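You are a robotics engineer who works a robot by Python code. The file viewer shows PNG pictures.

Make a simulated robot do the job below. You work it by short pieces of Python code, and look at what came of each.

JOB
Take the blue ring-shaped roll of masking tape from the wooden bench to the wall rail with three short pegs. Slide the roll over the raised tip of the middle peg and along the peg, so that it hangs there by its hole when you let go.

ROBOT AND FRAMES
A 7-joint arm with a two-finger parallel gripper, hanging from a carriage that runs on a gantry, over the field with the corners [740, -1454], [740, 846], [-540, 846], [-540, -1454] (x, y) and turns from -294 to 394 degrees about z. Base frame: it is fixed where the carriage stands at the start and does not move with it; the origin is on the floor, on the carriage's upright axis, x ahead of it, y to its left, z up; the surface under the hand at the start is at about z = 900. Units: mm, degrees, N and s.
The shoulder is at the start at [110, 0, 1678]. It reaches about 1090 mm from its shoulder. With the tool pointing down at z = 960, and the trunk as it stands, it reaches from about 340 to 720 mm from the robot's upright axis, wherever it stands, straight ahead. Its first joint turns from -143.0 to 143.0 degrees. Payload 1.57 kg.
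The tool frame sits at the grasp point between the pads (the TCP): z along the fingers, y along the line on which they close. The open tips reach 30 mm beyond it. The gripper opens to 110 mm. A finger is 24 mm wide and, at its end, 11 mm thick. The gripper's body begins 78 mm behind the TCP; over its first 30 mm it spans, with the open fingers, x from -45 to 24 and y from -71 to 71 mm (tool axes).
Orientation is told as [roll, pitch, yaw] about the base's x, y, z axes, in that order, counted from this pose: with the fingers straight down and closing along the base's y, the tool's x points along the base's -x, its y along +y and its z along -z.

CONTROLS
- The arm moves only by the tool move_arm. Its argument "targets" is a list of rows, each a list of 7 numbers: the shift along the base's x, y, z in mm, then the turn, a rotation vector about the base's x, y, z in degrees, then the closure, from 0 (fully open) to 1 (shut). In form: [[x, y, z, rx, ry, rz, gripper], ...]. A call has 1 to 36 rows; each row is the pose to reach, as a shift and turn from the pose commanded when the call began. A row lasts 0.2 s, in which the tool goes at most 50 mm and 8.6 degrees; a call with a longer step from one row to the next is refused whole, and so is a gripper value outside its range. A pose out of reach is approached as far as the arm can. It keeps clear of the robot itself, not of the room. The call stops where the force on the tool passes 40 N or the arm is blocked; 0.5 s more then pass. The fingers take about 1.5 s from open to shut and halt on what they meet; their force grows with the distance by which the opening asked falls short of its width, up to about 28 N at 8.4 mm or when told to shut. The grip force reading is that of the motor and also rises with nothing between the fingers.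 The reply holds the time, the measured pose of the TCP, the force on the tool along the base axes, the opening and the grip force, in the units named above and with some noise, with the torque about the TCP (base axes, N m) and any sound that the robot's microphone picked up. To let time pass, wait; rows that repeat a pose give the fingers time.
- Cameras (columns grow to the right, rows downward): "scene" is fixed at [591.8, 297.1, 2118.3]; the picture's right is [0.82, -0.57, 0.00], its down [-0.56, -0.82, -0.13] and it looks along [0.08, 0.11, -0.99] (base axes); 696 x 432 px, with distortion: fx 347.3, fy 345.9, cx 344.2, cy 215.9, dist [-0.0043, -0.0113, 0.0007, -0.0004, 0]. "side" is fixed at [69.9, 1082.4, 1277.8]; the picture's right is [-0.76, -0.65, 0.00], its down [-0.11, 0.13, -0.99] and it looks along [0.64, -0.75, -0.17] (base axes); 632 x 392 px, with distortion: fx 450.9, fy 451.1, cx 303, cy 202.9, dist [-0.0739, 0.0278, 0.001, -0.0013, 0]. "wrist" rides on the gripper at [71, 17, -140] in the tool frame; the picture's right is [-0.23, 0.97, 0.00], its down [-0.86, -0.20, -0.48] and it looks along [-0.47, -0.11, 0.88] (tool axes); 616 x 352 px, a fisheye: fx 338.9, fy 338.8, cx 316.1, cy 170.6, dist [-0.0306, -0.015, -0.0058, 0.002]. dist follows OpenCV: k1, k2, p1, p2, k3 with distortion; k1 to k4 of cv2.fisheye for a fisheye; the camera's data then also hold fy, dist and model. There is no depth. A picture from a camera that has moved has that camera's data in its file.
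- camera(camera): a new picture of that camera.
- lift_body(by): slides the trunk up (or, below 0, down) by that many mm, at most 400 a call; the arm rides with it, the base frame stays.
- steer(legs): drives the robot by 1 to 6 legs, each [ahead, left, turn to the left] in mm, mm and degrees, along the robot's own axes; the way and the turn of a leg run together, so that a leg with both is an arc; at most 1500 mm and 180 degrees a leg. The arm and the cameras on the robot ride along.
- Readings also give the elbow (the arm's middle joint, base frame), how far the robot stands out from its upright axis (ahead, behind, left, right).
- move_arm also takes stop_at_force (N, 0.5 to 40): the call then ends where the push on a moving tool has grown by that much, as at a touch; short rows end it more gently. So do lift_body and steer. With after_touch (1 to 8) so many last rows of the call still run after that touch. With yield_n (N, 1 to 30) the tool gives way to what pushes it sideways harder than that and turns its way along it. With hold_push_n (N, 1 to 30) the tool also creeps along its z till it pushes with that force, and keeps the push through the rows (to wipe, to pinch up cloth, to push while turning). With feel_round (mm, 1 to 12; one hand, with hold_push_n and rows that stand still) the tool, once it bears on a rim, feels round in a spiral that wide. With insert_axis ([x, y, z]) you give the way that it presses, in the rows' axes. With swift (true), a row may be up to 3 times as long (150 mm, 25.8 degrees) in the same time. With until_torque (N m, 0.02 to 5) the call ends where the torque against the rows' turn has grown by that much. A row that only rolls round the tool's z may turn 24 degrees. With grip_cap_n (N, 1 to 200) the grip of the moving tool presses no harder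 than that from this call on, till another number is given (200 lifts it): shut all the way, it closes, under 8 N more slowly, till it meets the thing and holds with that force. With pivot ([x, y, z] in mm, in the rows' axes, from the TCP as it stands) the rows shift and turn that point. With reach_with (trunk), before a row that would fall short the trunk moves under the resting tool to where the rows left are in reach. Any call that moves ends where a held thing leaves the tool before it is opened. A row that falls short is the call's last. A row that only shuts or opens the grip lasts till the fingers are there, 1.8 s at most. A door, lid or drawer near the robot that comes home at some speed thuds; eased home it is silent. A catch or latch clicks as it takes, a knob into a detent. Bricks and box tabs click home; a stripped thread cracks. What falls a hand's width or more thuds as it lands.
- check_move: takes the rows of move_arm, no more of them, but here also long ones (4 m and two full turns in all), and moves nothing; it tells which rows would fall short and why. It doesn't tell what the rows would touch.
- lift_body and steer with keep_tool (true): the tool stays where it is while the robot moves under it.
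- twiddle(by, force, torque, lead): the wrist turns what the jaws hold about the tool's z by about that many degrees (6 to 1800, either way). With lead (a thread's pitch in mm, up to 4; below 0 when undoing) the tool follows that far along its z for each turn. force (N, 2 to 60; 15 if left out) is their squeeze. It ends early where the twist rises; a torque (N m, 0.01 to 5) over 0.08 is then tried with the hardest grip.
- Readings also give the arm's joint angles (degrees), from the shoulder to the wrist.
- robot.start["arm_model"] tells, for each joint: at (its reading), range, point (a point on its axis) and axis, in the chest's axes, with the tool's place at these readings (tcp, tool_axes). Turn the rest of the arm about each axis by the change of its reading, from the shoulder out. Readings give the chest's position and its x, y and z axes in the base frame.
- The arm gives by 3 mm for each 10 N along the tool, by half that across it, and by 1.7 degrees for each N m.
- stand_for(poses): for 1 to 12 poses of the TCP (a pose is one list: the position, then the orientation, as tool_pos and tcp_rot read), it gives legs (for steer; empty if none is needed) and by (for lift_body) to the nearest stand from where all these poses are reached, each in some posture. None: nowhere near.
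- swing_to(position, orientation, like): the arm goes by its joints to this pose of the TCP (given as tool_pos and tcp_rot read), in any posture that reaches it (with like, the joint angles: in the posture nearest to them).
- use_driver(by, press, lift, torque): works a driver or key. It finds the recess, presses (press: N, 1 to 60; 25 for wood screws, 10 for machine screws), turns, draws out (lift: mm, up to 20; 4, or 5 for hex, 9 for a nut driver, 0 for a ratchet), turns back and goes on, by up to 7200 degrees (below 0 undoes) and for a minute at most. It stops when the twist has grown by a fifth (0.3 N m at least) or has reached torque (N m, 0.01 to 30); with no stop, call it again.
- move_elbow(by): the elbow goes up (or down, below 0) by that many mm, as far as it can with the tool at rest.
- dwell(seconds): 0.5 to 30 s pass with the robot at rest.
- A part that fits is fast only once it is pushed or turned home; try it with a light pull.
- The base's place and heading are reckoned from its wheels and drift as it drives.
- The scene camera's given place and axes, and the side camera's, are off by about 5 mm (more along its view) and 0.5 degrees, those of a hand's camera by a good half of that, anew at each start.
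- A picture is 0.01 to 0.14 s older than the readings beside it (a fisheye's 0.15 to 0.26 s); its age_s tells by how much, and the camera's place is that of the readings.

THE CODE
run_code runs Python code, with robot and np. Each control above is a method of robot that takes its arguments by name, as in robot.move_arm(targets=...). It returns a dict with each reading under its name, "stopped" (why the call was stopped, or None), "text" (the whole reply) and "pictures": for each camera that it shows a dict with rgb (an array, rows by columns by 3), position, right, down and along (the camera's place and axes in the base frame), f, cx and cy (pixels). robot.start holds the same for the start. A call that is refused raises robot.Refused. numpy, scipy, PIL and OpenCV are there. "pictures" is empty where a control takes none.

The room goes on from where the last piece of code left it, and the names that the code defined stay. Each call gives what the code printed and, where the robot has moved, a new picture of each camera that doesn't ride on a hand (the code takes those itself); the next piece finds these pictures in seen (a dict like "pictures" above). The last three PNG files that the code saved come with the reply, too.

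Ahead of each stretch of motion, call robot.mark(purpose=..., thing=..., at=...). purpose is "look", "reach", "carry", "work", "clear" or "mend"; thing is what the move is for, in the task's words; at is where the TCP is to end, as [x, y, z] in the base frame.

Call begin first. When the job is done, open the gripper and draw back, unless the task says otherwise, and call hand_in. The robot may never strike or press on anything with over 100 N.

Request:
begin()

```text
The code runs in /workdir/runs/start0.
clock: 0.0
tool_pos: [463.7, -73.9, 1000.3]
tcp_rot: [0.0, 0.0, 0.1]
wrist_force: [-0.2, 0.2, 0.3]
moment: [-0.02, 0.01, 0.02]
width: 110.2
grip_force: 0.1
joint angles: [4.7, 0.8, 26.9, 30.9, 59.7, -37.0, 23.9]
elbow: [265.2, -161.1, 1258.5]
trunk travel left (down, up): [-531.0, 64.0]
robot x, y, heading: [-1.3, 1.3, 0.0]
stands out: [528.0, 140.0, 133.0, 240.0]
chest position: [-1.1, -1.5, 1592.7]
chest axes: [[1.0, 0.0, 0.0], [0.0, 1.0, 0.0], [0.0, 0.0, 1.0]]
at 0 s; pictures: scene, side
```

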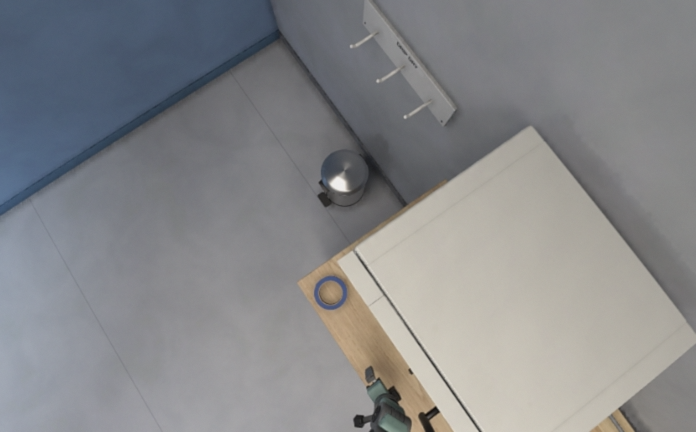

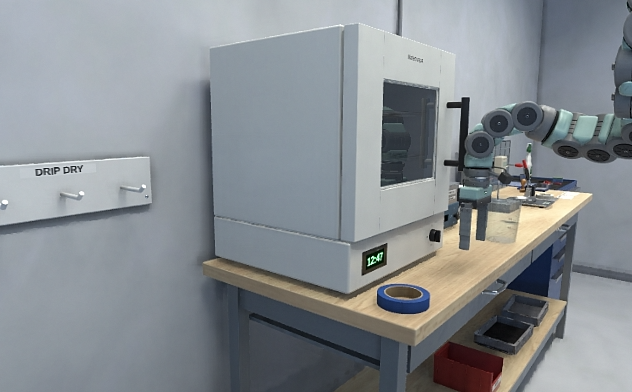

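```python
import cv2, json
from PIL import Image
S=robot.start
print({k:v for k,v in S.items() if k not in('pictures','text')})
P=S['pictures']
for k,v in P.items(): print(k,{a:b for a,b in v.items() if a!='rgb'})
def crop(p,x0,y0,x1,y1,s,name):
    im=Image.fromarray(np.array(p['rgb']).astype(np.uint8)).crop((x0,y0,x1,y1)).resize(((x1-x0)*s,(y1-y0)*s),Image.BICUBIC); im.save(name)
crop(P['scene'],335,0,475,140,7,'a.png')
crop(P['side'],0,140,170,240,7,'b.png')
w=robot.camera(camera='wrist'); W0=w['pictures']['wrist']
print({a:b for a,b in W0.items() if a!='rgb'})
crop(W0,0,0,616,352,2,'c.png')
```

```text
{'stopped': None, 'clock': 0.0, 'tool_pos': [463.7, -73.9, 1000.3], 'tcp_rot': [0.0, 0.0, 0.1], 'wrist_force': [-0.2, 0.2, 0.3], 'moment': [-0.02, 0.01, 0.02], 'width': 110.2, 'grip_force': 0.1, 'joint angles': [4.7, 0.8, 26.9, 30.9, 59.7, -37.0, 23.9], 'elbow': [265.2, -161.1, 1258.5], 'trunk travel left (down, up)': [-531.0, 64.0], 'robot x, y, heading': [-1.3, 1.3, 0.0], 'stands out': [528.0, 140.0, 133.0, 240.0], 'chest position': [-1.1, -1.5, 1592.7], 'chest axes': [[1.0, 0.0, 0.0], [0.0, 1.0, 0.0], [0.0, 0.0, 1.0]], 'arm_model': {'at': [4.67, 0.76, 26.88, 30.91, 59.75, -37.04, 23.93], 'range': [[-141.0, 141.0], [-24.0, 37.0], [-36.0, 36.0], [-17.0, 37.0], [-164.0, 164.0], [-39.0, 39.0], [-172.0, 172.0]], 'point': [[110.0, 0.0, 85.0], [112.6, -0.2, -130.3], [115.1, -30.0, -253.4], [264.2, -162.5, -335.0], [319.7, -137.8, -311.6], [463.2, -74.1, -360.2], [463.2, -74.2, -420.2]], 'axis': [[0.0, 0.0, -1.0], [-0.244, -2.9901, 0.0], [-1.9918, 0.1625, -0.0798], [-0.3207, -2.3463, 3.2236], [0.8526, 0.3785, 0.3603], [1.2171, -2.742, 0.0007], [0.0, -0.0003, -1.0]], 'slides': [False, False, False, False, False, False, False], 'tcp': [463.2, -74.2, -593.2], 'tool_axes': [[-1.0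, -0.0001, 0.0], [-0.0001, 1.0, -0.0003], [0.0, -0.0003, -1.0]]}}
scene {'position': array([ 591.8,  297.1, 2118.3]), 'right': array([ 0.8225, -0.5688,  0.    ]), 'down': array([-0.5637, -0.8152, -0.1331]), 'along': array([ 0.0757,  0.1095, -0.9911]), 'f': 347.3, 'cx': 344.2, 'cy': 215.9, 'fy': 345.9, 'dist': array([-0.0043, -0.0113,  0.0007, -0.0004,  0.    ]), 'model': 'radial', 'age_s': 0.088}
wrist {'position': array([ 393.7,  -57.8, 1142. ]), 'right': array([ 2.281e-01,  9.737e-01, -7.000e-04]), 'down': array([ 0.8551, -0.2   ,  0.4782]), 'along': array([ 0.4655, -0.1097, -0.8783]), 'f': 338.9, 'cx': 316.1, 'cy': 170.6, 'fy': 338.8, 'dist': array([-0.0306, -0.015 , -0.0058,  0.002 ]), 'model': 'fisheye', 'age_s': 0.249}
side {'position': array([  69.9, 1082.4, 1277.8]), 'right': array([-0.7595, -0.6505,  0.    ]), 'down': array([-0.1087,  0.1269, -0.9859]), 'along': array([ 0.6414, -0.7488, -0.1671]), 'f': 450.9, 'cx': 303.0, 'cy': 202.9, 'fy': 451.1, 'dist': array([-0.0739,  0.0278,  0.001 , -0.0013,  0.    ]), 'model': 'radial', 'age_s': 0.089}
{'position': array([ 393.7,  -57.8, 1142. ]), 'right': array([ 2.281e-01,  9.737e-01, -7.000e-04]), 'down': array([ 0.8551, -0.2   ,  0.4782]), 'along': array([ 0.4655, -0.1097, -0.8783]), 'f': 338.9, 'cx': 316.1, 'cy': 170.6, 'fy': 338.8, 'dist': array([-0.0306, -0.015 , -0.0058,  0.002 ]), 'model': 'fisheye', 'age_s': 0.249}
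at 0 s; pictures: a.png, b.png, c.png
```

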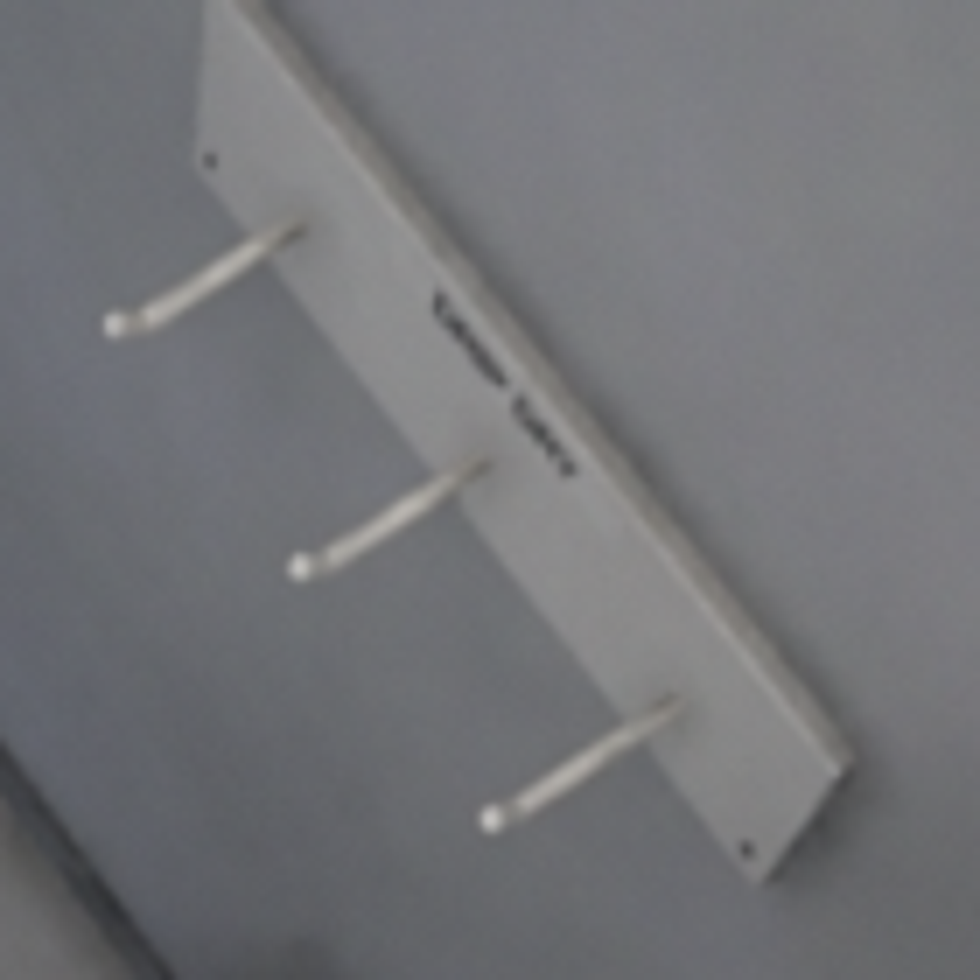

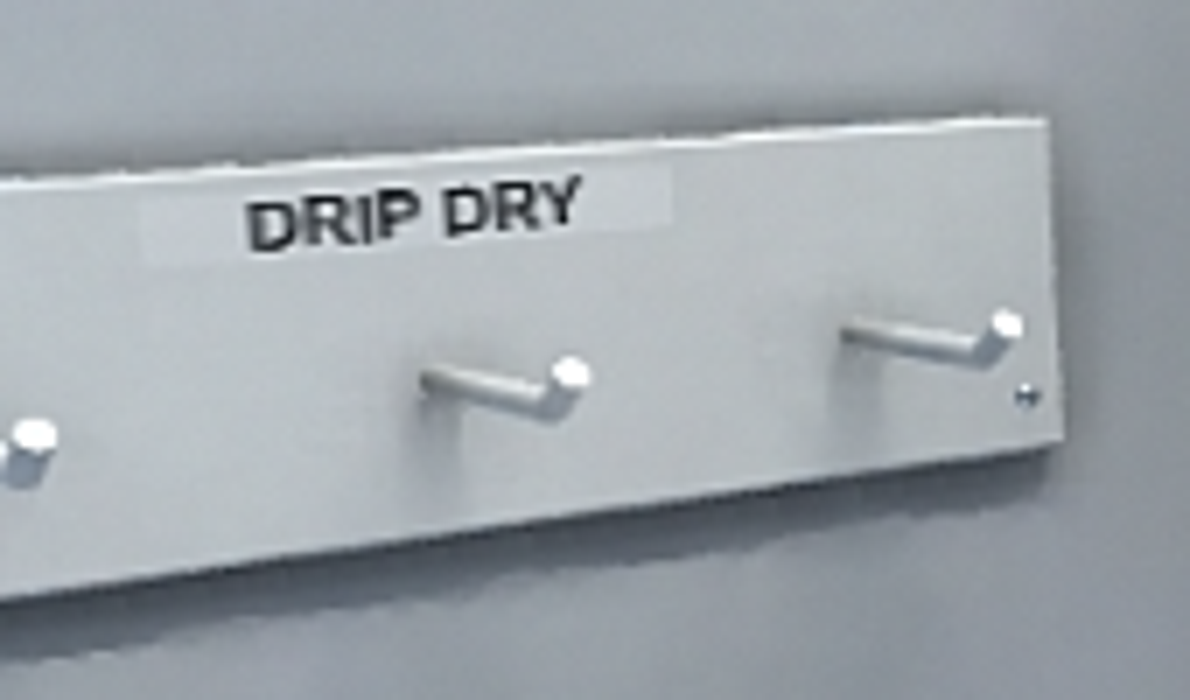

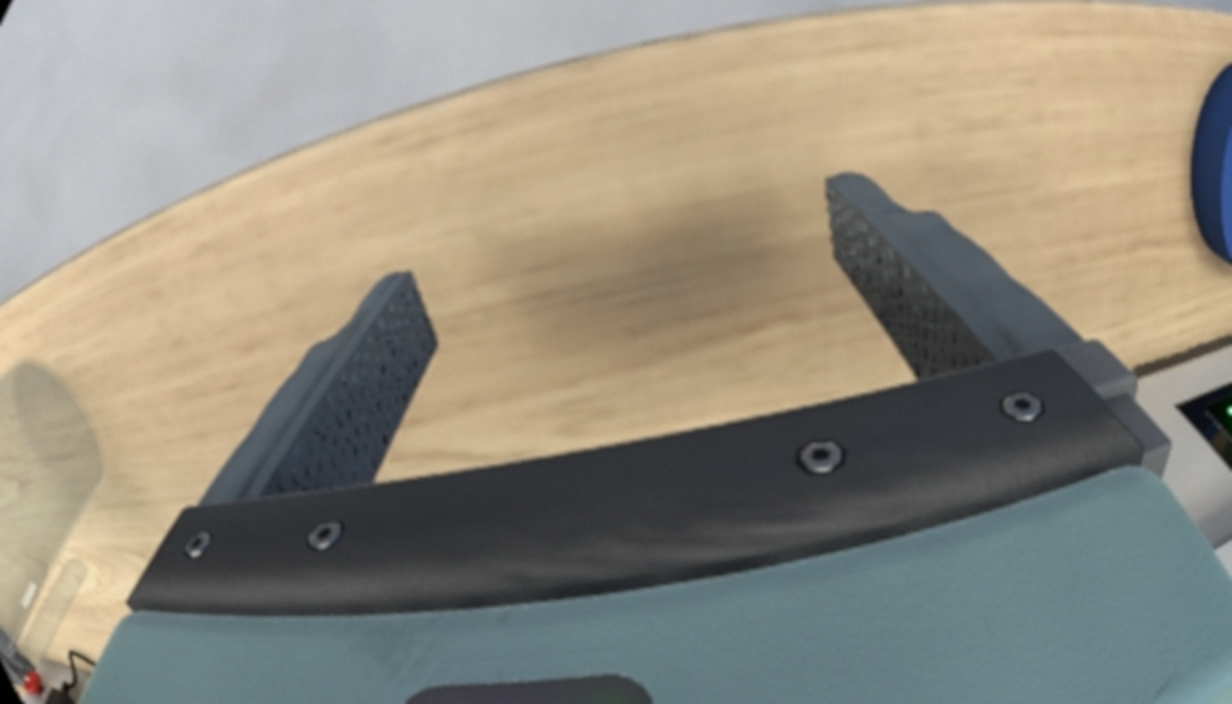

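```python
np.set_printoptions(precision=1,suppress=True)
def KR(p):
    K=np.array([[p['f'],0,p['cx']],[0,p['fy'],p['cy']],[0,0,1.]])
    R=np.array([p['right'],p['down'],p['along']],float)
    return K,R
def ray(p,u,v):
    K,R=KR(p); pt=np.array([[[u,v]]],float)
    if p['model']=='fisheye': n=cv2.fisheye.undistortPoints(pt,K,np.array(p['dist'],float))
    else: n=cv2.undistortPoints(pt,K,np.array(p['dist'],float))
    d=R.T@np.array([n[0,0,0],n[0,0,1],1]); return np.array(p['position'],float),d/np.linalg.norm(d)
def proj(p,X):
    K,R=KR(p); X=np.atleast_2d(np.array(X,float)); c=(X-p['position'])@R.T
    if p['model']=='fisheye': o,_=cv2.fisheye.projectPoints(c.reshape(-1,1,3),np.zeros(3),np.zeros(3),K,np.array(p['dist'],float))
    else: o,_=cv2.projectPoints(c.reshape(-1,1,3),np.zeros(3),np.zeros(3),K,np.array(p['dist'],float))
    return o.reshape(-1,2)
def tri(*rays):
    A=np.zeros((3,3));b=np.zeros(3)
    for o,d in rays:
        M=np.eye(3)-np.outer(d,d);A+=M;b+=M@o
    X=np.linalg.solve(A,b)
    return X,[round(float(np.linalg.norm(np.cross(X-o,d))),1) for o,d in rays]
def onz(p,u,v,z):
    o,d=ray(p,u,v);return o+d*(z-o[2])/d[2]
def un(x,y,x0,y0,s): return (x0+(x+.5)/s-.5,y0+(y+.5)/s-.5)
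for n,a,b in [('tipL',(114,324),(35,435)),('tipM',(300,567),(570,374)),('tipR',(491,819),(1005,325)),('rootM',(483,464),(427,378)),('rootR',(677,705),(848,329)),('bendM',(327,560),(548,405)),('bendR',(518,809),(982,353)),('screw',(747,850),(1027,395)),('tr',(843,768),(1046,120)),('br',(760,884),(1062,440))]:
    print(n,*tri(ray(P['scene'],*un(*a,335,0,7)),ray(P['side'],*un(*b,0,140,7))))
crop(P['scene'],290,240,390,340,10,'a.png')
crop(P['side'],340,250,470,350,9,'b.png')
crop(P['side'],400,70,632,280,5,'c.png')
```

```text
tipL [ 984.9  832.6 1143.6] [7.9, 7.9]
tipM [ 986.   693.2 1144. ] [7.7, 7.7]
tipR [ 986.3  553.6 1144.7] [7.4, 7.4]
rootM [1085.7  694.  1132.4] [9.9, 9.9]
rootR [1087.6  554.  1134.2] [8.7, 8.7]
bendM [1001.9  693.6 1133.4] [7.8, 7.8]
bendR [1002.6  553.3 1134.1] [7.3, 7.3]
screw [1087.   488.9 1104.3] [7.8, 7.8]
tr [1090.5  475.3 1202.4] [6.0, 6.0]
br [1090.2  475.1 1086.2] [6.8, 6.8]
at 0 s; pictures: a.png, b.png, c.png
```

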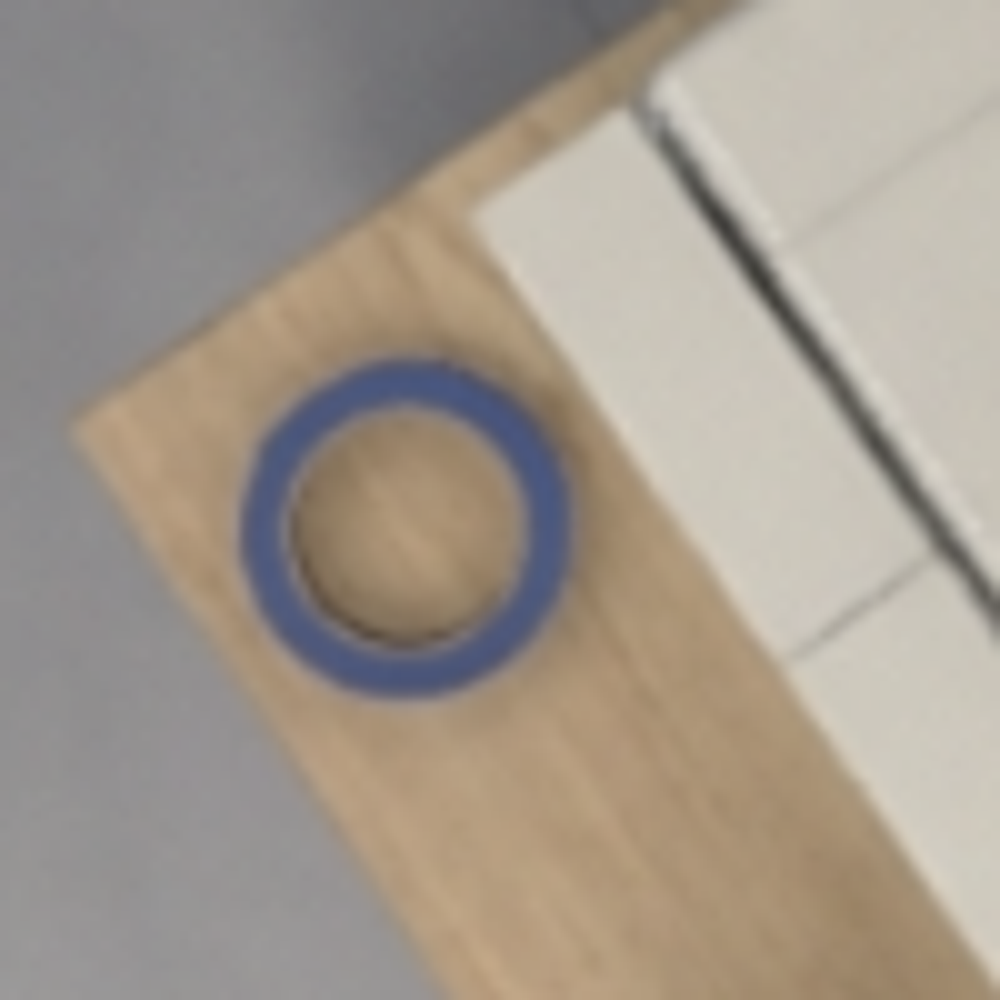

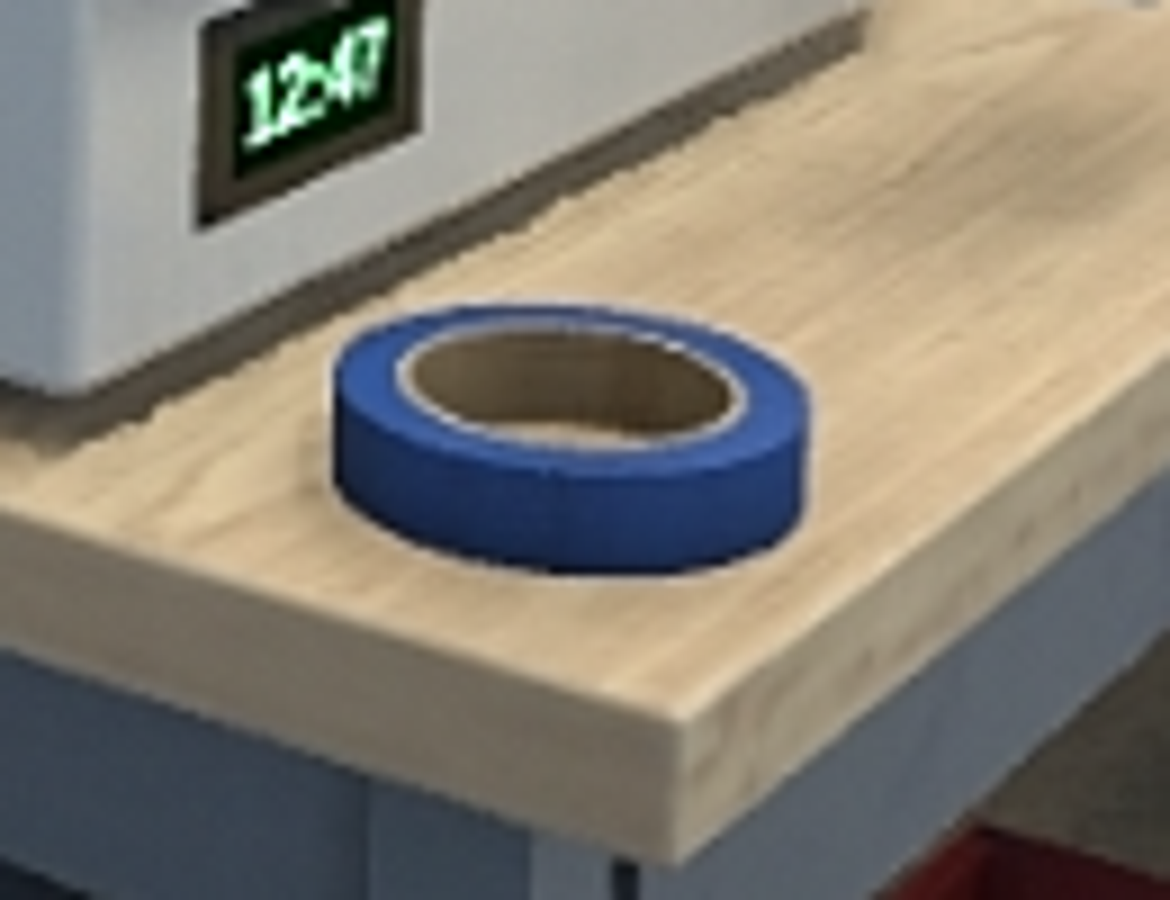

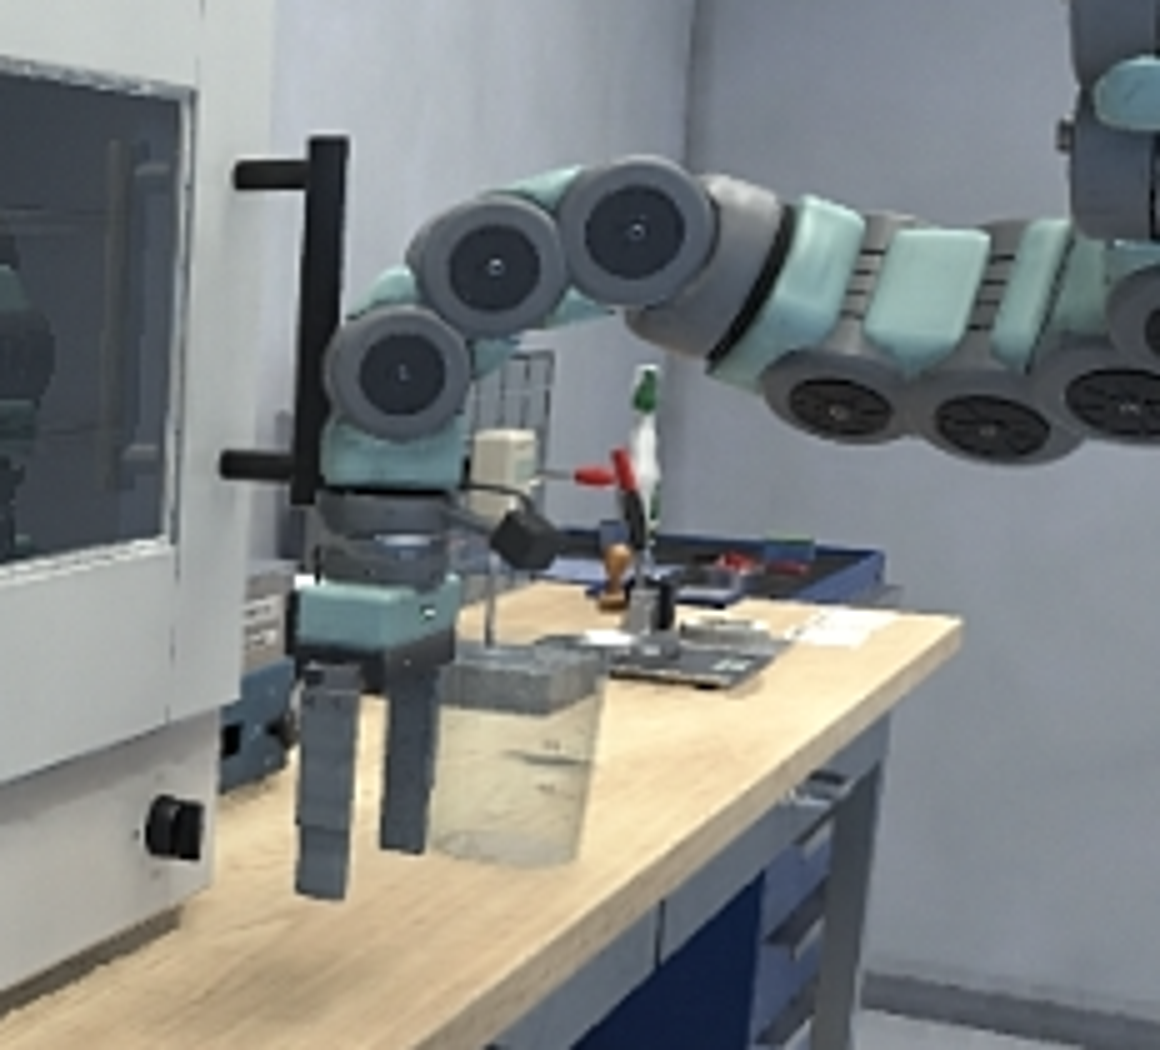

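```python
sc,sd=P['scene'],P['side']
A=lambda x,y: un(x,y,290,240,10); B=lambda x,y: un(x,y,340,250,9)
print('centre',*tri(ray(sc,*A(406,529)),ray(sd,*B(572,387))))
print('corner',*tri(ray(sc,*A(72,430)),ray(sd,*B(680,722))))
for z in (924,):
    pts=[onz(sc,*A(*q),z) for q in [(240,529),(572,529),(406,358),(406,700),(406,529)]]
    print(pts, np.linalg.norm(pts[0]-pts[1]),np.linalg.norm(pts[2]-pts[3]))
    pts=[onz(sd,*B(*q),z) for q in [(333,377),(810,405),(410,376),(735,397),(572,387)]]
    print(pts, np.linalg.norm(pts[0]-pts[1]),np.linalg.norm(pts[2]-pts[3]))
print('corner',onz(sc,*A(72,430),900),onz(sd,*B(680,722),900))
print('oven top corner',*tri(ray(sc,*A(470,212)),ray(sd,358,23)))
print('oven back top',*tri(ray(sc,531,126),ray(sd,210,47)))
print('oven foot',onz(sd,*B(60,455),900),onz(sd,*B(862,50),900))
print('fingers proj',proj(sd,[[463.7,-73.9+60,970.3],[463.7,-73.9-60,970.3]]), un(321,897,400,70,5),un(403,852,400,70,5))
print('wrist tape',onz(W0,596,80,900),onz(W0,612,95,924))
print('wrist bench edge',[onz(W0,*q,900) for q in [(0,150),(150,75),(300,26),(500,1)]])
print('oven foot wrist',onz(W0,570,185,900),onz(W0,614,169,900))
print('handle top',*tri(ray(sc,424,417),ray(sd,465.5,97.5)))
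crop(sc,330,340,470,432,8,'a.png')
```

```text
centre [499.5 243.3 927.3] [4.3, 4.3]
corner [422.  335.6 898.5] [5.0, 5.0]
[array([449.5, 272.9, 924. ]), array([541.5, 209.3, 924. ]), array([527.7, 288.2, 924. ]), array([463.7, 194.6, 924. ]), array([495.5, 241.1, 924. ])] 111.85764441869124 113.36594782001286
[array([554.8, 269.6, 924. ]), array([457.1, 212.9, 924. ]), array([540.7, 257. , 924. ]), array([473.3, 219.5, 924. ]), array([506.8, 238.5, 924. ])] 112.9808621020508 77.17013355249689
corner [417.8 333.2 900. ] [424.5 341.9 900. ]
oven top corner [ 584.8  309.3 1480.6] [3.4, 3.4]
oven back top [1040.8  312.4 1482.1] [6.7, 6.7]
oven foot [611.  303.6 900. ] [ 611.1 -158.9  900. ]
fingers proj [[467.1 251.1]
 [483.2 241.8]] (463.8, 249.0) (480.2, 240.0)
wrist tape [486.1 201.  900. ] [493.8 204.  924. ]
wrist bench edge [array([ 404.9, -461.4,  900. ]), array([ 408.5, -196. ,  900. ]), array([407.3, -72.7, 900. ]), array([409.4,  83.7, 900. ])]
oven foot wrist [601.7 175.  900. ] [600.9 258.9 900. ]
handle top [ 529.4  -68.  1349.9] [18.3, 18.3]
at 0 s; pictures: a.png
```

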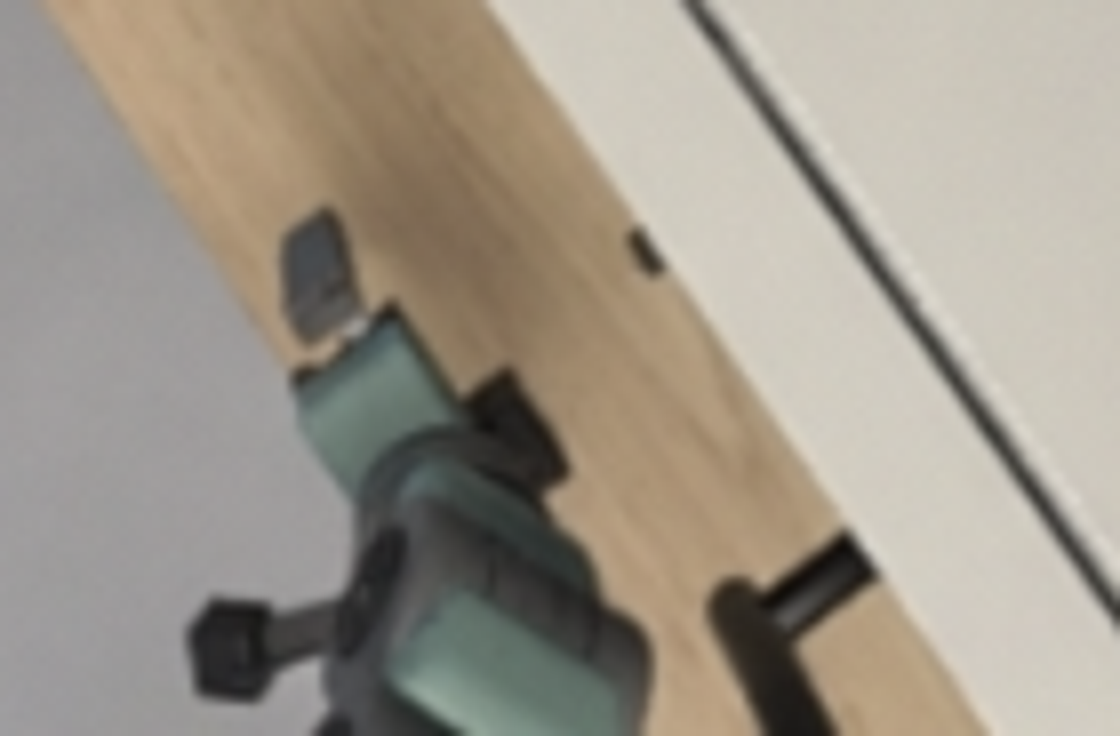

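```python
g=[[495,196,933,0,0,0],[495,196,1000,0,0,0]]
h=[[900,646,1140,0,-90,0],[1020,646,1135,0,-90,0],[1020,646,1098,0,-90,0],[880,646,1098,0,-90,0]]
for ps in (g,h,g+h):
    print(robot.stand_for(poses=ps)['text'])
print(robot.check_move(targets=[[31,270,-10,0,0,0,.5],[31,270,-67,0,0,0,.5],[31,270,30,0,0,0,1]])['text'])
print(onz(sc,*un(510,372,330,340,8),1110),onz(sc,*un(567,470,330,340,8),1120))
```

```text
legs: []
by: 0.0
legs: [[225.0, 225.0, 0.0]]
by: -300.0
legs: [[225.0, 525.0, 0.0]]
by: -100.0
every row is in reach
[ 510.4  -58.4 1110. ] [ 508.6  -91.7 1120. ]
at 0 s; pictures: scene, side
```

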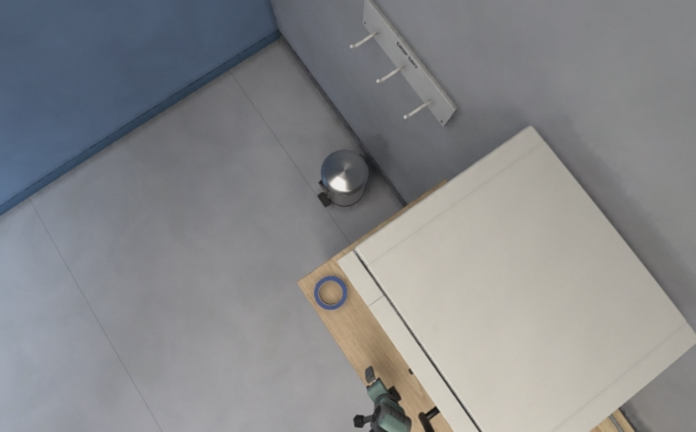

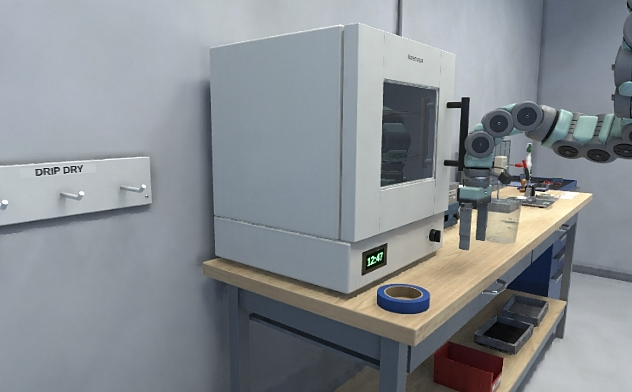

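```python
from scipy.spatial.transform import Rotation as Rot
cmd=np.array([463.3,-74.1,1000.0])
def ease(n): 
    t=np.arange(1,n+1)/n; return (1-np.cos(np.pi*t))/2
def line(d,n,g0,g1=None,rv=(0,0,0)):
    g1=g0 if g1 is None else g1
    return [[*map(float,np.array(d)*s),*map(float,np.array(rv)*s),float(g0+(g1-g0)*min(1,(i+1)/max(1,n-3)))] for i,s in enumerate(ease(n))]
def show(r): print(r['text'])
tgt=np.array([492,199,985.])
robot.mark(purpose='reach',thing='blue roll of masking tape',at=[492,199,934])
r=robot.move_arm(targets=line(tgt-cmd,10,0,.55)); cmd=tgt; show(r)
W1=robot.camera(camera='wrist')['pictures']['wrist']; R1=r
crop(W1,0,0,616,352,2,'a.png')
```

```text
clock: 2.5
tool_pos: [490.4, 199.0, 985.5]
tcp_rot: [0.0, 0.1, 0.0]
wrist_force: [0.0, 0.3, -0.2]
moment: [0.01, 0.01, -0.05]
width: 49.3
grip_force: 0.0
joint angles: [-48.6, 3.1, 28.3, 24.8, 58.3, -34.8, 56.7]
elbow: [368.0, 17.5, 1265.8]
joints allow a turn about the tool's z of: [120.0, -230.0]
trunk travel left (down, up): [-531.0, 64.0]
robot x, y, heading: [-1.3, 1.3, 0.0]
stands out: [555.0, 140.0, 266.0, 115.0]
chest position: [-0.3, -0.5, 1592.9]
chest axes: [[1.0, 0.0, 0.0], [0.0, 1.0, 0.0], [0.0, 0.0, 1.0]]
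at 2 s; pictures: scene, side, a.png
```

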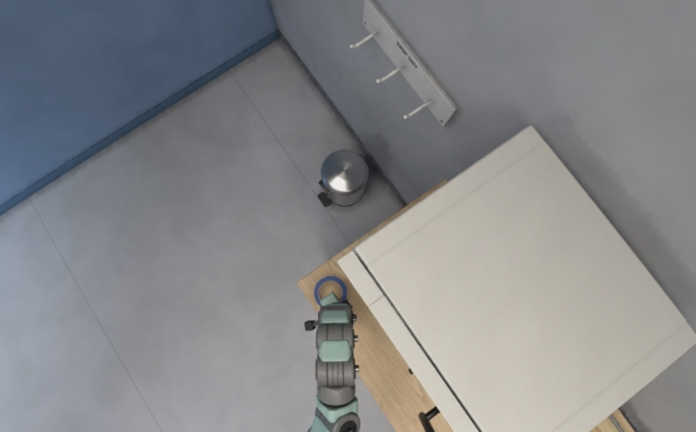

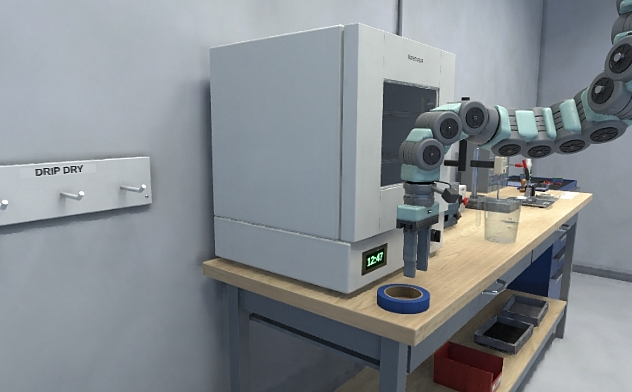

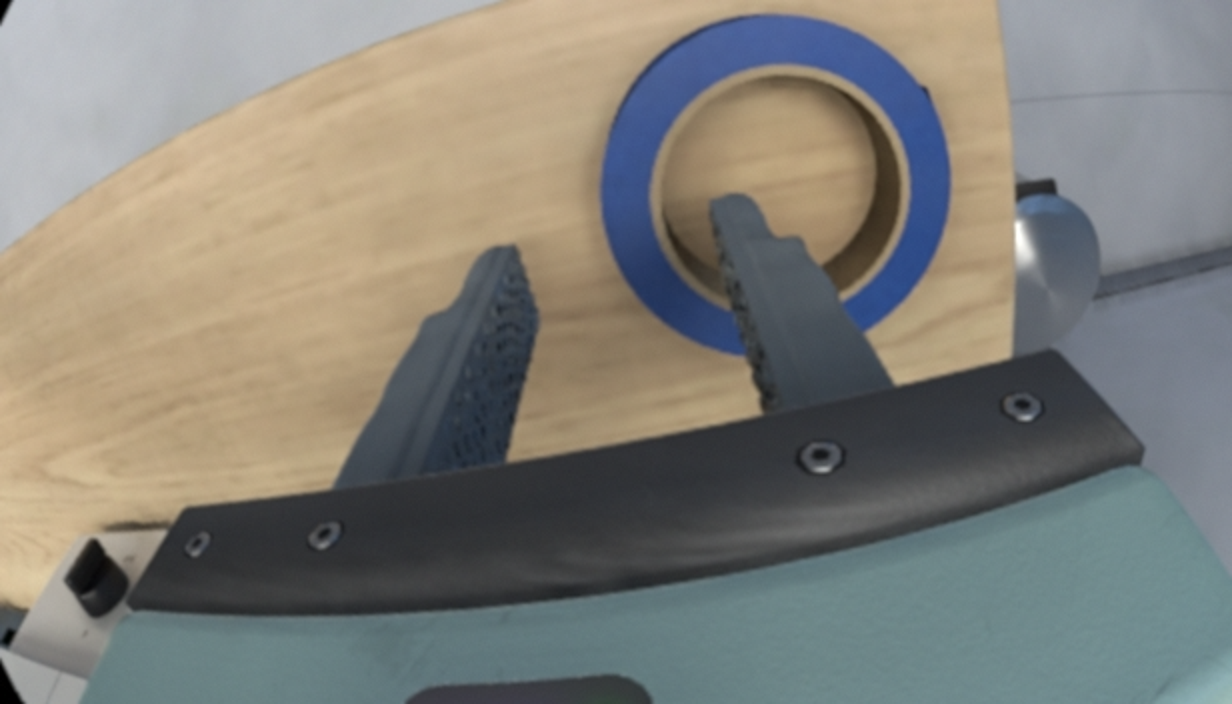

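```python
from scipy.optimize import least_squares
S1=dict(seen)
C=lambda x,y: un(x,y,0,0,2)
def circ(pts):
    pts=np.array(pts)[:,:2]
    f=lambda q: np.linalg.norm(pts-q[:2],axis=1)-q[2]
    s=least_squares(f,[*pts.mean(0),50],loss='soft_l1',f_scale=.5);return s.x,np.abs(s.fun).max()
outer=[(601,190),(615,120),(770,14),(850,30),(915,85),(950,180),(925,270),(870,329),(740,354),(670,323),(620,265)]
inner=[(662,190),(690,110),(780,76),(860,104),(900,185),(880,252),(845,287),(720,290),(680,252)]
bot=[(876,175),(862,235),(825,268),(870,130),(715,268),(680,238)]
for z in (920,924,928):
    print(z,circ([onz(W1,*C(*q),z) for q in outer]),circ([onz(W1,*C(*q),z) for q in inner]))
for z in (896,900,904): print(z,circ([onz(W1,*C(*q),z) for q in bot]))
tp=np.array(R1['tool_pos'])
print('finger corners',[onz(W1,*C(*q),tp[2]-30)-tp for q in [(516,246),(539,318),(710,205)]])
tp0=np.array(S['tool_pos'])
print('finger corners0',[onz(W0,*C(*q),tp0[2]-30)-tp0 for q in [(411,272),(438,343),(826,180),(835,257)]])
print(W1['position']-tp,W0['position']-tp0)
print('bench y edge',[onz(W1,*C(*q),900) for q in [(998,5),(1015,200),(1013,350)]], 'x edge',[onz(W1,*C(*q),900) for q in [(0,255),(250,98),(505,1)]])
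crop(seen['side'],360,190,480,330,7,'a.png')
```

```text
920 (array([488.9, 249.2,  58.8]), np.float64(1.2146562201901716)) (array([488.6, 249.4,  39.5]), np.float64(2.1401574915081483))
924 (array([487.6, 248.5,  57.7]), np.float64(1.1897362012451893)) (array([487.3, 248.7,  38.7]), np.float64(2.0936690005456597))
928 (array([486.3, 247.9,  56.5]), np.float64(1.164825115642067)) (array([486. , 248. ,  37.9]), np.float64(2.047275609165453))
896 (array([490.3, 250.2,  39.7]), np.float64(1.4130430906533462))
900 (array([489.1, 249.6,  39.1]), np.float64(1.3853182912479909))
904 (array([487.9, 249. ,  38.4]), np.float64(1.3576023982675167))
finger corners [array([-15.9, -29.2, -30. ]), array([  6.5, -29.2, -30. ]), array([-15.2,  24. , -30. ])]
finger corners0 [array([-15.4, -61.7, -30. ]), array([  8.2, -61.9, -30. ]), array([-15.2,  56.2, -30. ]), array([  7.6,  56. , -30. ])]
[-70.2  16.  140.6] [-70.   16.1 141.7]
bench y edge [array([435.6, 346.2, 900. ]), array([512.5, 346.3, 900. ]), array([581.4, 347. , 900. ])] x edge [array([ 407.1, -140.4,  900. ]), array([406.8,  71.9, 900. ]), array([407. , 175.3, 900. ])]
at 2 s; pictures: a.png
```

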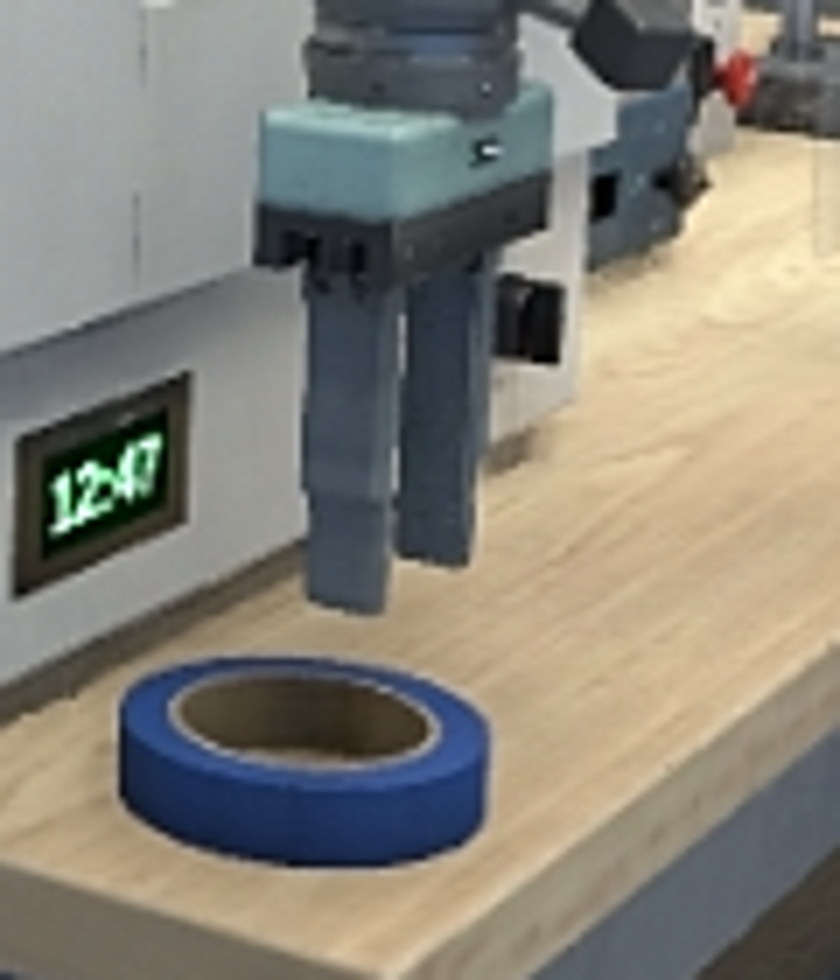

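```python
def adj(p,e):
    # e: shift (camera axes, mm) and turn (camera axes, deg)
    K,R=KR(p); q=dict(p); q['position']=np.array(p['position'])+R.T@e[:3]
    R2=Rot.from_rotvec(np.radians(e[3:])).as_matrix()@R
    q['right'],q['down'],q['along']=R2; return q
D=lambda x,y: un(x,y,360,190,7)
SA=lambda x,y: un(x,y,335,0,7); SB=lambda x,y: un(x,y,0,140,7)
pairs=[('tipL',(114,324),(35,435)),('tipM',(300,567),(570,374)),('tipR',(491,819),(1005,325)),('screw',(747,850),(1027,395)),('tr',(843,768),(1046,120)),('br',(760,884),(1062,440))]
pairs=[(n,SA(*a),SB(*b)) for n,a,b in pairs]+[('corner',A(72,430),B(680,722))]
def res(x):
    e1,e2,e3=x[:6],x[6:12],x[12:18]; c=x[18:21]; ro,ri,zb=x[21:24]
    a,b,w1,w0=adj(sc,e1),adj(sd,e2),adj(W1,e3),adj(W0,e3)
    o=[e1/[4,4,8,.4,.4,.4],e2/[4,4,8,.4,.4,.4],e3/[2.3,2.3,4.5,.25,.25,.25],[(zb-900)/4,(ri-38.1)/1]]
    for n,u,v in pairs:
        X,_=tri(ray(a,*u),ray(b,*v)); o+= [(proj(a,X)[0]-u)/.5,(proj(b,X)[0]-v)/.5]
    o+=[(proj(a,c)[0]-A(406,529))/.4,(proj(b,c)[0]-B(572,387))/.5]
    o+=[[(np.linalg.norm(onz(w1,*C(*q),c[2])-c)-ro)/.8 for q in outer],[(np.linalg.norm(onz(w1,*C(*q),c[2])-c)-ri)/1 for q in inner],[(np.linalg.norm((onz(w1,*C(*q),zb)-c)[:2])-ri)/1 for q in bot]]
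    o+=[[(np.linalg.norm(onz(b,*B(333,377),c[2])-onz(b,*B(810,405),c[2]))-2*ro)/1.]]
    o+=[[(np.linalg.norm((onz(b,*B(*q),zb)-c)[:2])-ro)/3 for q in [(600,577),(450,556),(740,556)]]]
    o+=[(proj(b,tp+[0,24.7+11,-30])[0]-D(345,608))/.7,(proj(b,tp+[0,-24.7,-30])[0]-D(433,563))/.7,(proj(b,tp0+[0,55+11,-30])[0]-un(319,897,400,70,5))/.7]
    zt=x[24]; o+=[[(zt-29)/2]]
    for w,t,hw,L in [(w1,tp,24.7,[((516,246),-1,-1),((539,318),1,-1),((710,205),-1,1)]),(w0,tp0,55.1,[((411,272),-1,-1),((438,343),1,-1),((826,180),-1,1),((835,257),1,1)])]:
        for q,sx,sy in L: o+=[(proj(w,t+[11.5*sx,(hw+.5)*sy,-zt])[0]-C(*q))/2]
    return np.concatenate(o)
s=least_squares(res,np.r_[np.zeros(18),492,248,924,56.5,38,900,29],diff_step=None,x_scale=1.0)
E1,E2,E3=s.x[:6],s.x[6:12],s.x[12:18]
print(np.round(s.x,2).tolist(),s.cost,len(s.fun))
a,b=adj(sc,E1),adj(sd,E2)
for n,u,v in pairs+[('rootM',SA(483,464),SB(427,378)),('bendM',SA(327,560),SB(548,405)),('oven',A(470,212),(358,23))]: print(n,*tri(ray(a,*u),ray(b,*v)))
```

```text
[-1.06, -1.0, -2.81, -0.28, 0.21, -0.19, 2.15, 1.85, -1.4, 0.33, -0.17, 0.25, 3.28, 2.43, 9.06, 0.05, -0.03, 0.03, 493.26, 249.6, 921.91, 56.27, 38.07, 900.36, 28.15] 18.017306894202655 103
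tipL [ 985.8  836.2 1138.8] [0.1, 0.1]
tipM [ 986.1  696.5 1138.5] [0.2, 0.2]
tipR [ 985.8  556.5 1138.3] [0.5, 0.5]
screw [1087.   491.2 1096.8] [0.7, 0.7]
tr [1091.2  477.2 1195.1] [0.8, 0.8]
br [1090.1  477.5 1078.7] [0.3, 0.3]
corner [416.1 343.1 895.9] [0.4, 0.4]
rootM [1086.8  696.9 1126.2] [2.1, 2.1]
bendM [1002.1  696.8 1127.7] [0.3, 0.3]
oven [ 581.6  313.2 1473.3] [0.6, 0.6]
at 2 s; pictures: none, as the robot has not moved
```

```python
d=np.array([2.3,4.5,-52.])
robot.mark(purpose='reach',thing='blue roll of masking tape',at=[493,203.5,933])
rows=line(d,6,.55)+[[*map(float,d),0,0,0,1.0]]
r=robot.move_arm(targets=rows); cmd=cmd+d; show(r); R2=r
W2=robot.camera(camera='wrist')['pictures']['wrist']
crop(W2,0,0,616,352,2,'a.png')
crop(robot.camera(camera='side')['pictures']['side'],360,190,480,330,7,'b.png')
```

```text
clock: 5.1
tool_pos: [493.0, 203.6, 933.0]
tcp_rot: [0.1, 0.0, 0.0]
wrist_force: [0.1, -0.5, -0.1]
moment: [0.0, 0.03, -0.02]
width: 0.0
grip_force: 22.0
joint angles: [-55.3, 2.6, 26.4, 21.6, 52.5, -31.9, 52.5]
elbow: [363.9, 29.9, 1235.3]
joints allow a turn about the tool's z of: [160.0, -220.0]
trunk travel left (down, up): [-531.0, 64.0]
robot x, y, heading: [-1.3, 1.3, 0.0]
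stands out: [559.0, 140.0, 270.0, 106.0]
chest position: [-0.3, -0.5, 1592.9]
chest axes: [[1.0, 0.0, 0.0], [0.0, 1.0, 0.0], [0.0, 0.0, 1.0]]
at 5 s; pictures: scene, side, a.png, b.png
```

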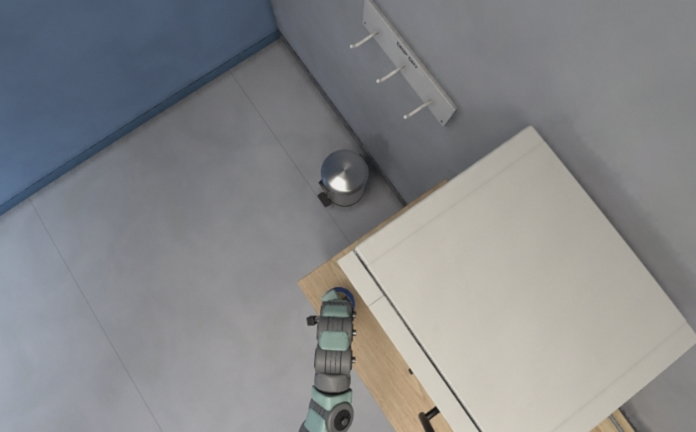

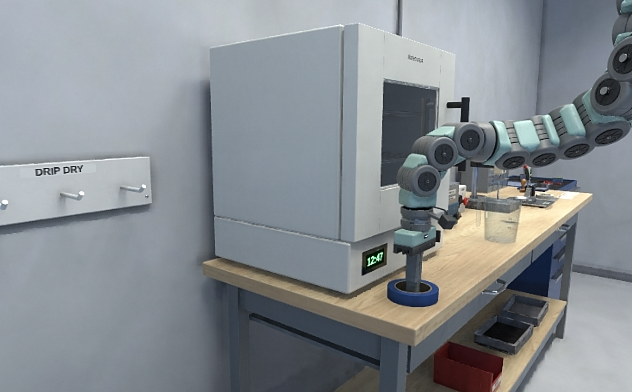

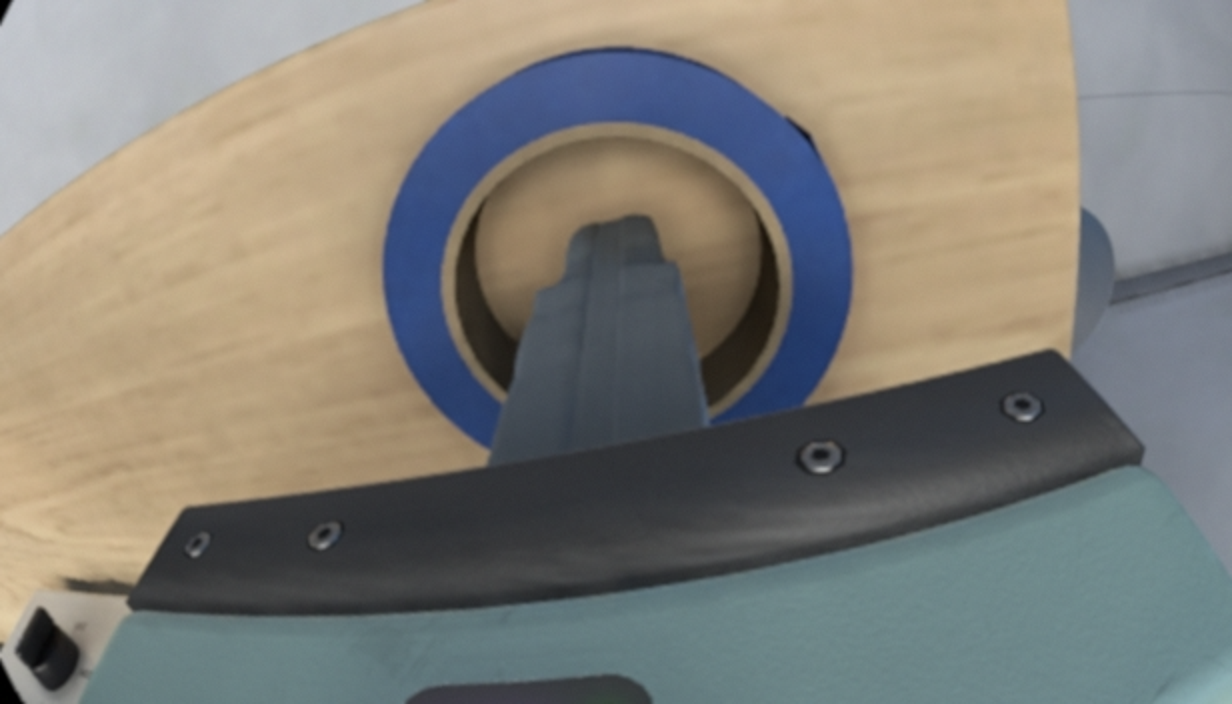

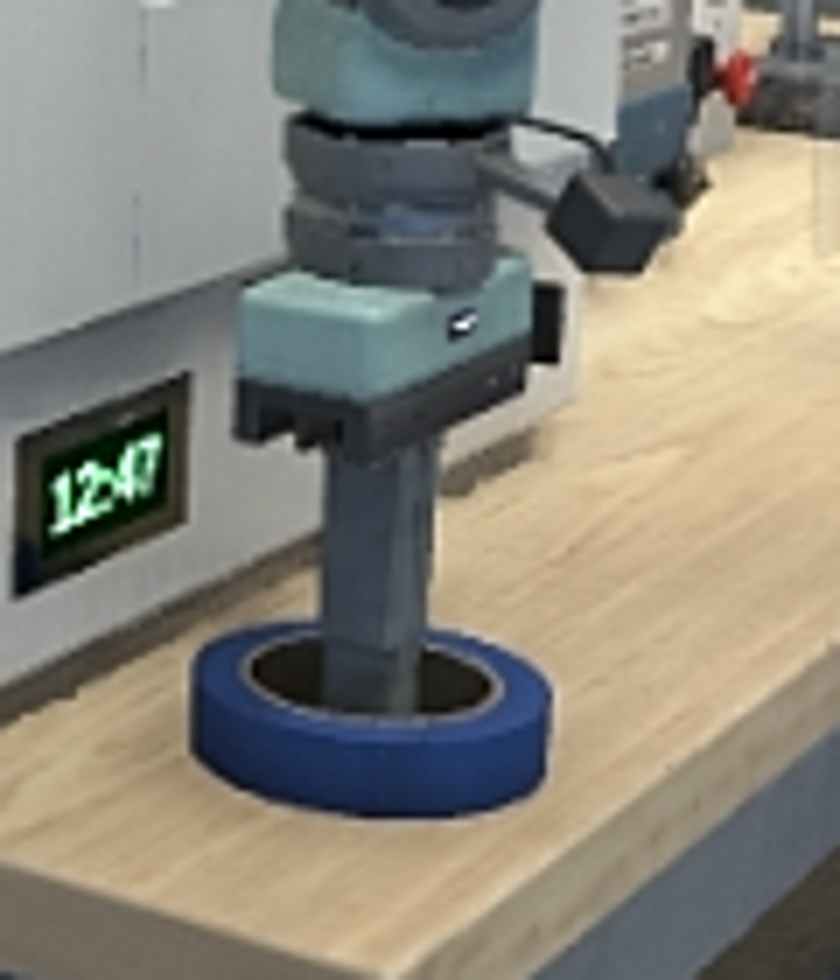

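```python
def blue(p):
    im=np.array(p['rgb']).astype(float); return (im[...,2]-im[...,0]>35)&(im[...,2]>1.45*im[...,0])
def fitroll(W,z=922):
    w=adj(W,E3); m=blue(W).astype(np.uint8)
    n,lab,st,_=cv2.connectedComponentsWithStats(m); k=1+np.argmax(st[1:,4]); m=(lab==k).astype(np.uint8)
    c=max(cv2.findContours(m,cv2.RETR_EXTERNAL,cv2.CHAIN_APPROX_NONE)[0],key=len)
    h=cv2.convexHull(c)[:,0]
    return circ([onz(w,*q,z) for q in h])
print(fitroll(W1),fitroll(W2))
r=robot.camera(camera='wrist');W3=r['pictures']['wrist'];print(fitroll(W3)); show(r)
```

```text
(array([492.9, 249.4,  56.2]), np.float64(0.9870842321509627)) (array([494.7, 202.4,  57.2]), np.float64(11.920349675596675))
(array([494.7, 202.4,  57.1]), np.float64(11.4362250683904))
taken
at 5 s; pictures: none, as the robot has not moved
```

```python
robot.mark(purpose='mend',thing='blue roll of masking tape',at=[494,156.5,933])
rows=[[0,0,6,0,0,0,1],[0,0,18,0,0,0,.9],[0,-2,30,0,0,0,.8],[0,-9,38,0,0,0,.67],[.5,-22,41,0,0,0,.55],[1,-36,40,0,0,0,.55],[1,-44,37,0,0,0,.55],[1,-47,34,0,0,0,.55]]
r=robot.move_arm(targets=rows); cmd=cmd+rows[-1][:3]; show(r)
W4=robot.camera(camera='wrist')['pictures']['wrist'];print(fitroll(W4))
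crop(W4,0,0,616,352,2,'a.png')
```

```text
clock: 7.2
tool_pos: [495.2, 157.2, 966.1]
tcp_rot: [0.1, 0.1, 0.1]
wrist_force: [-0.6, -0.1, -0.4]
moment: [0.01, -0.04, -0.03]
width: 49.3
grip_force: 0.1
joint angles: [-45.1, 1.9, 29.1, 24.5, 59.3, -33.3, 52.1]
elbow: [363.3, -15.4, 1257.7]
joints allow a turn about the tool's z of: [130.0, -220.0]
trunk travel left (down, up): [-531.0, 64.0]
robot x, y, heading: [-1.3, 1.3, 0.0]
stands out: [561.0, 140.0, 224.0, 136.0]
chest position: [-0.2, -0.1, 1594.2]
chest axes: [[1.0, 0.0, 0.0], [0.0, 1.0, 0.0], [0.0, 0.0, 1.0]]
(array([493.8, 202.6,  56.5]), np.float64(1.0478448489718133))
at 7 s; pictures: scene, side, a.png
```

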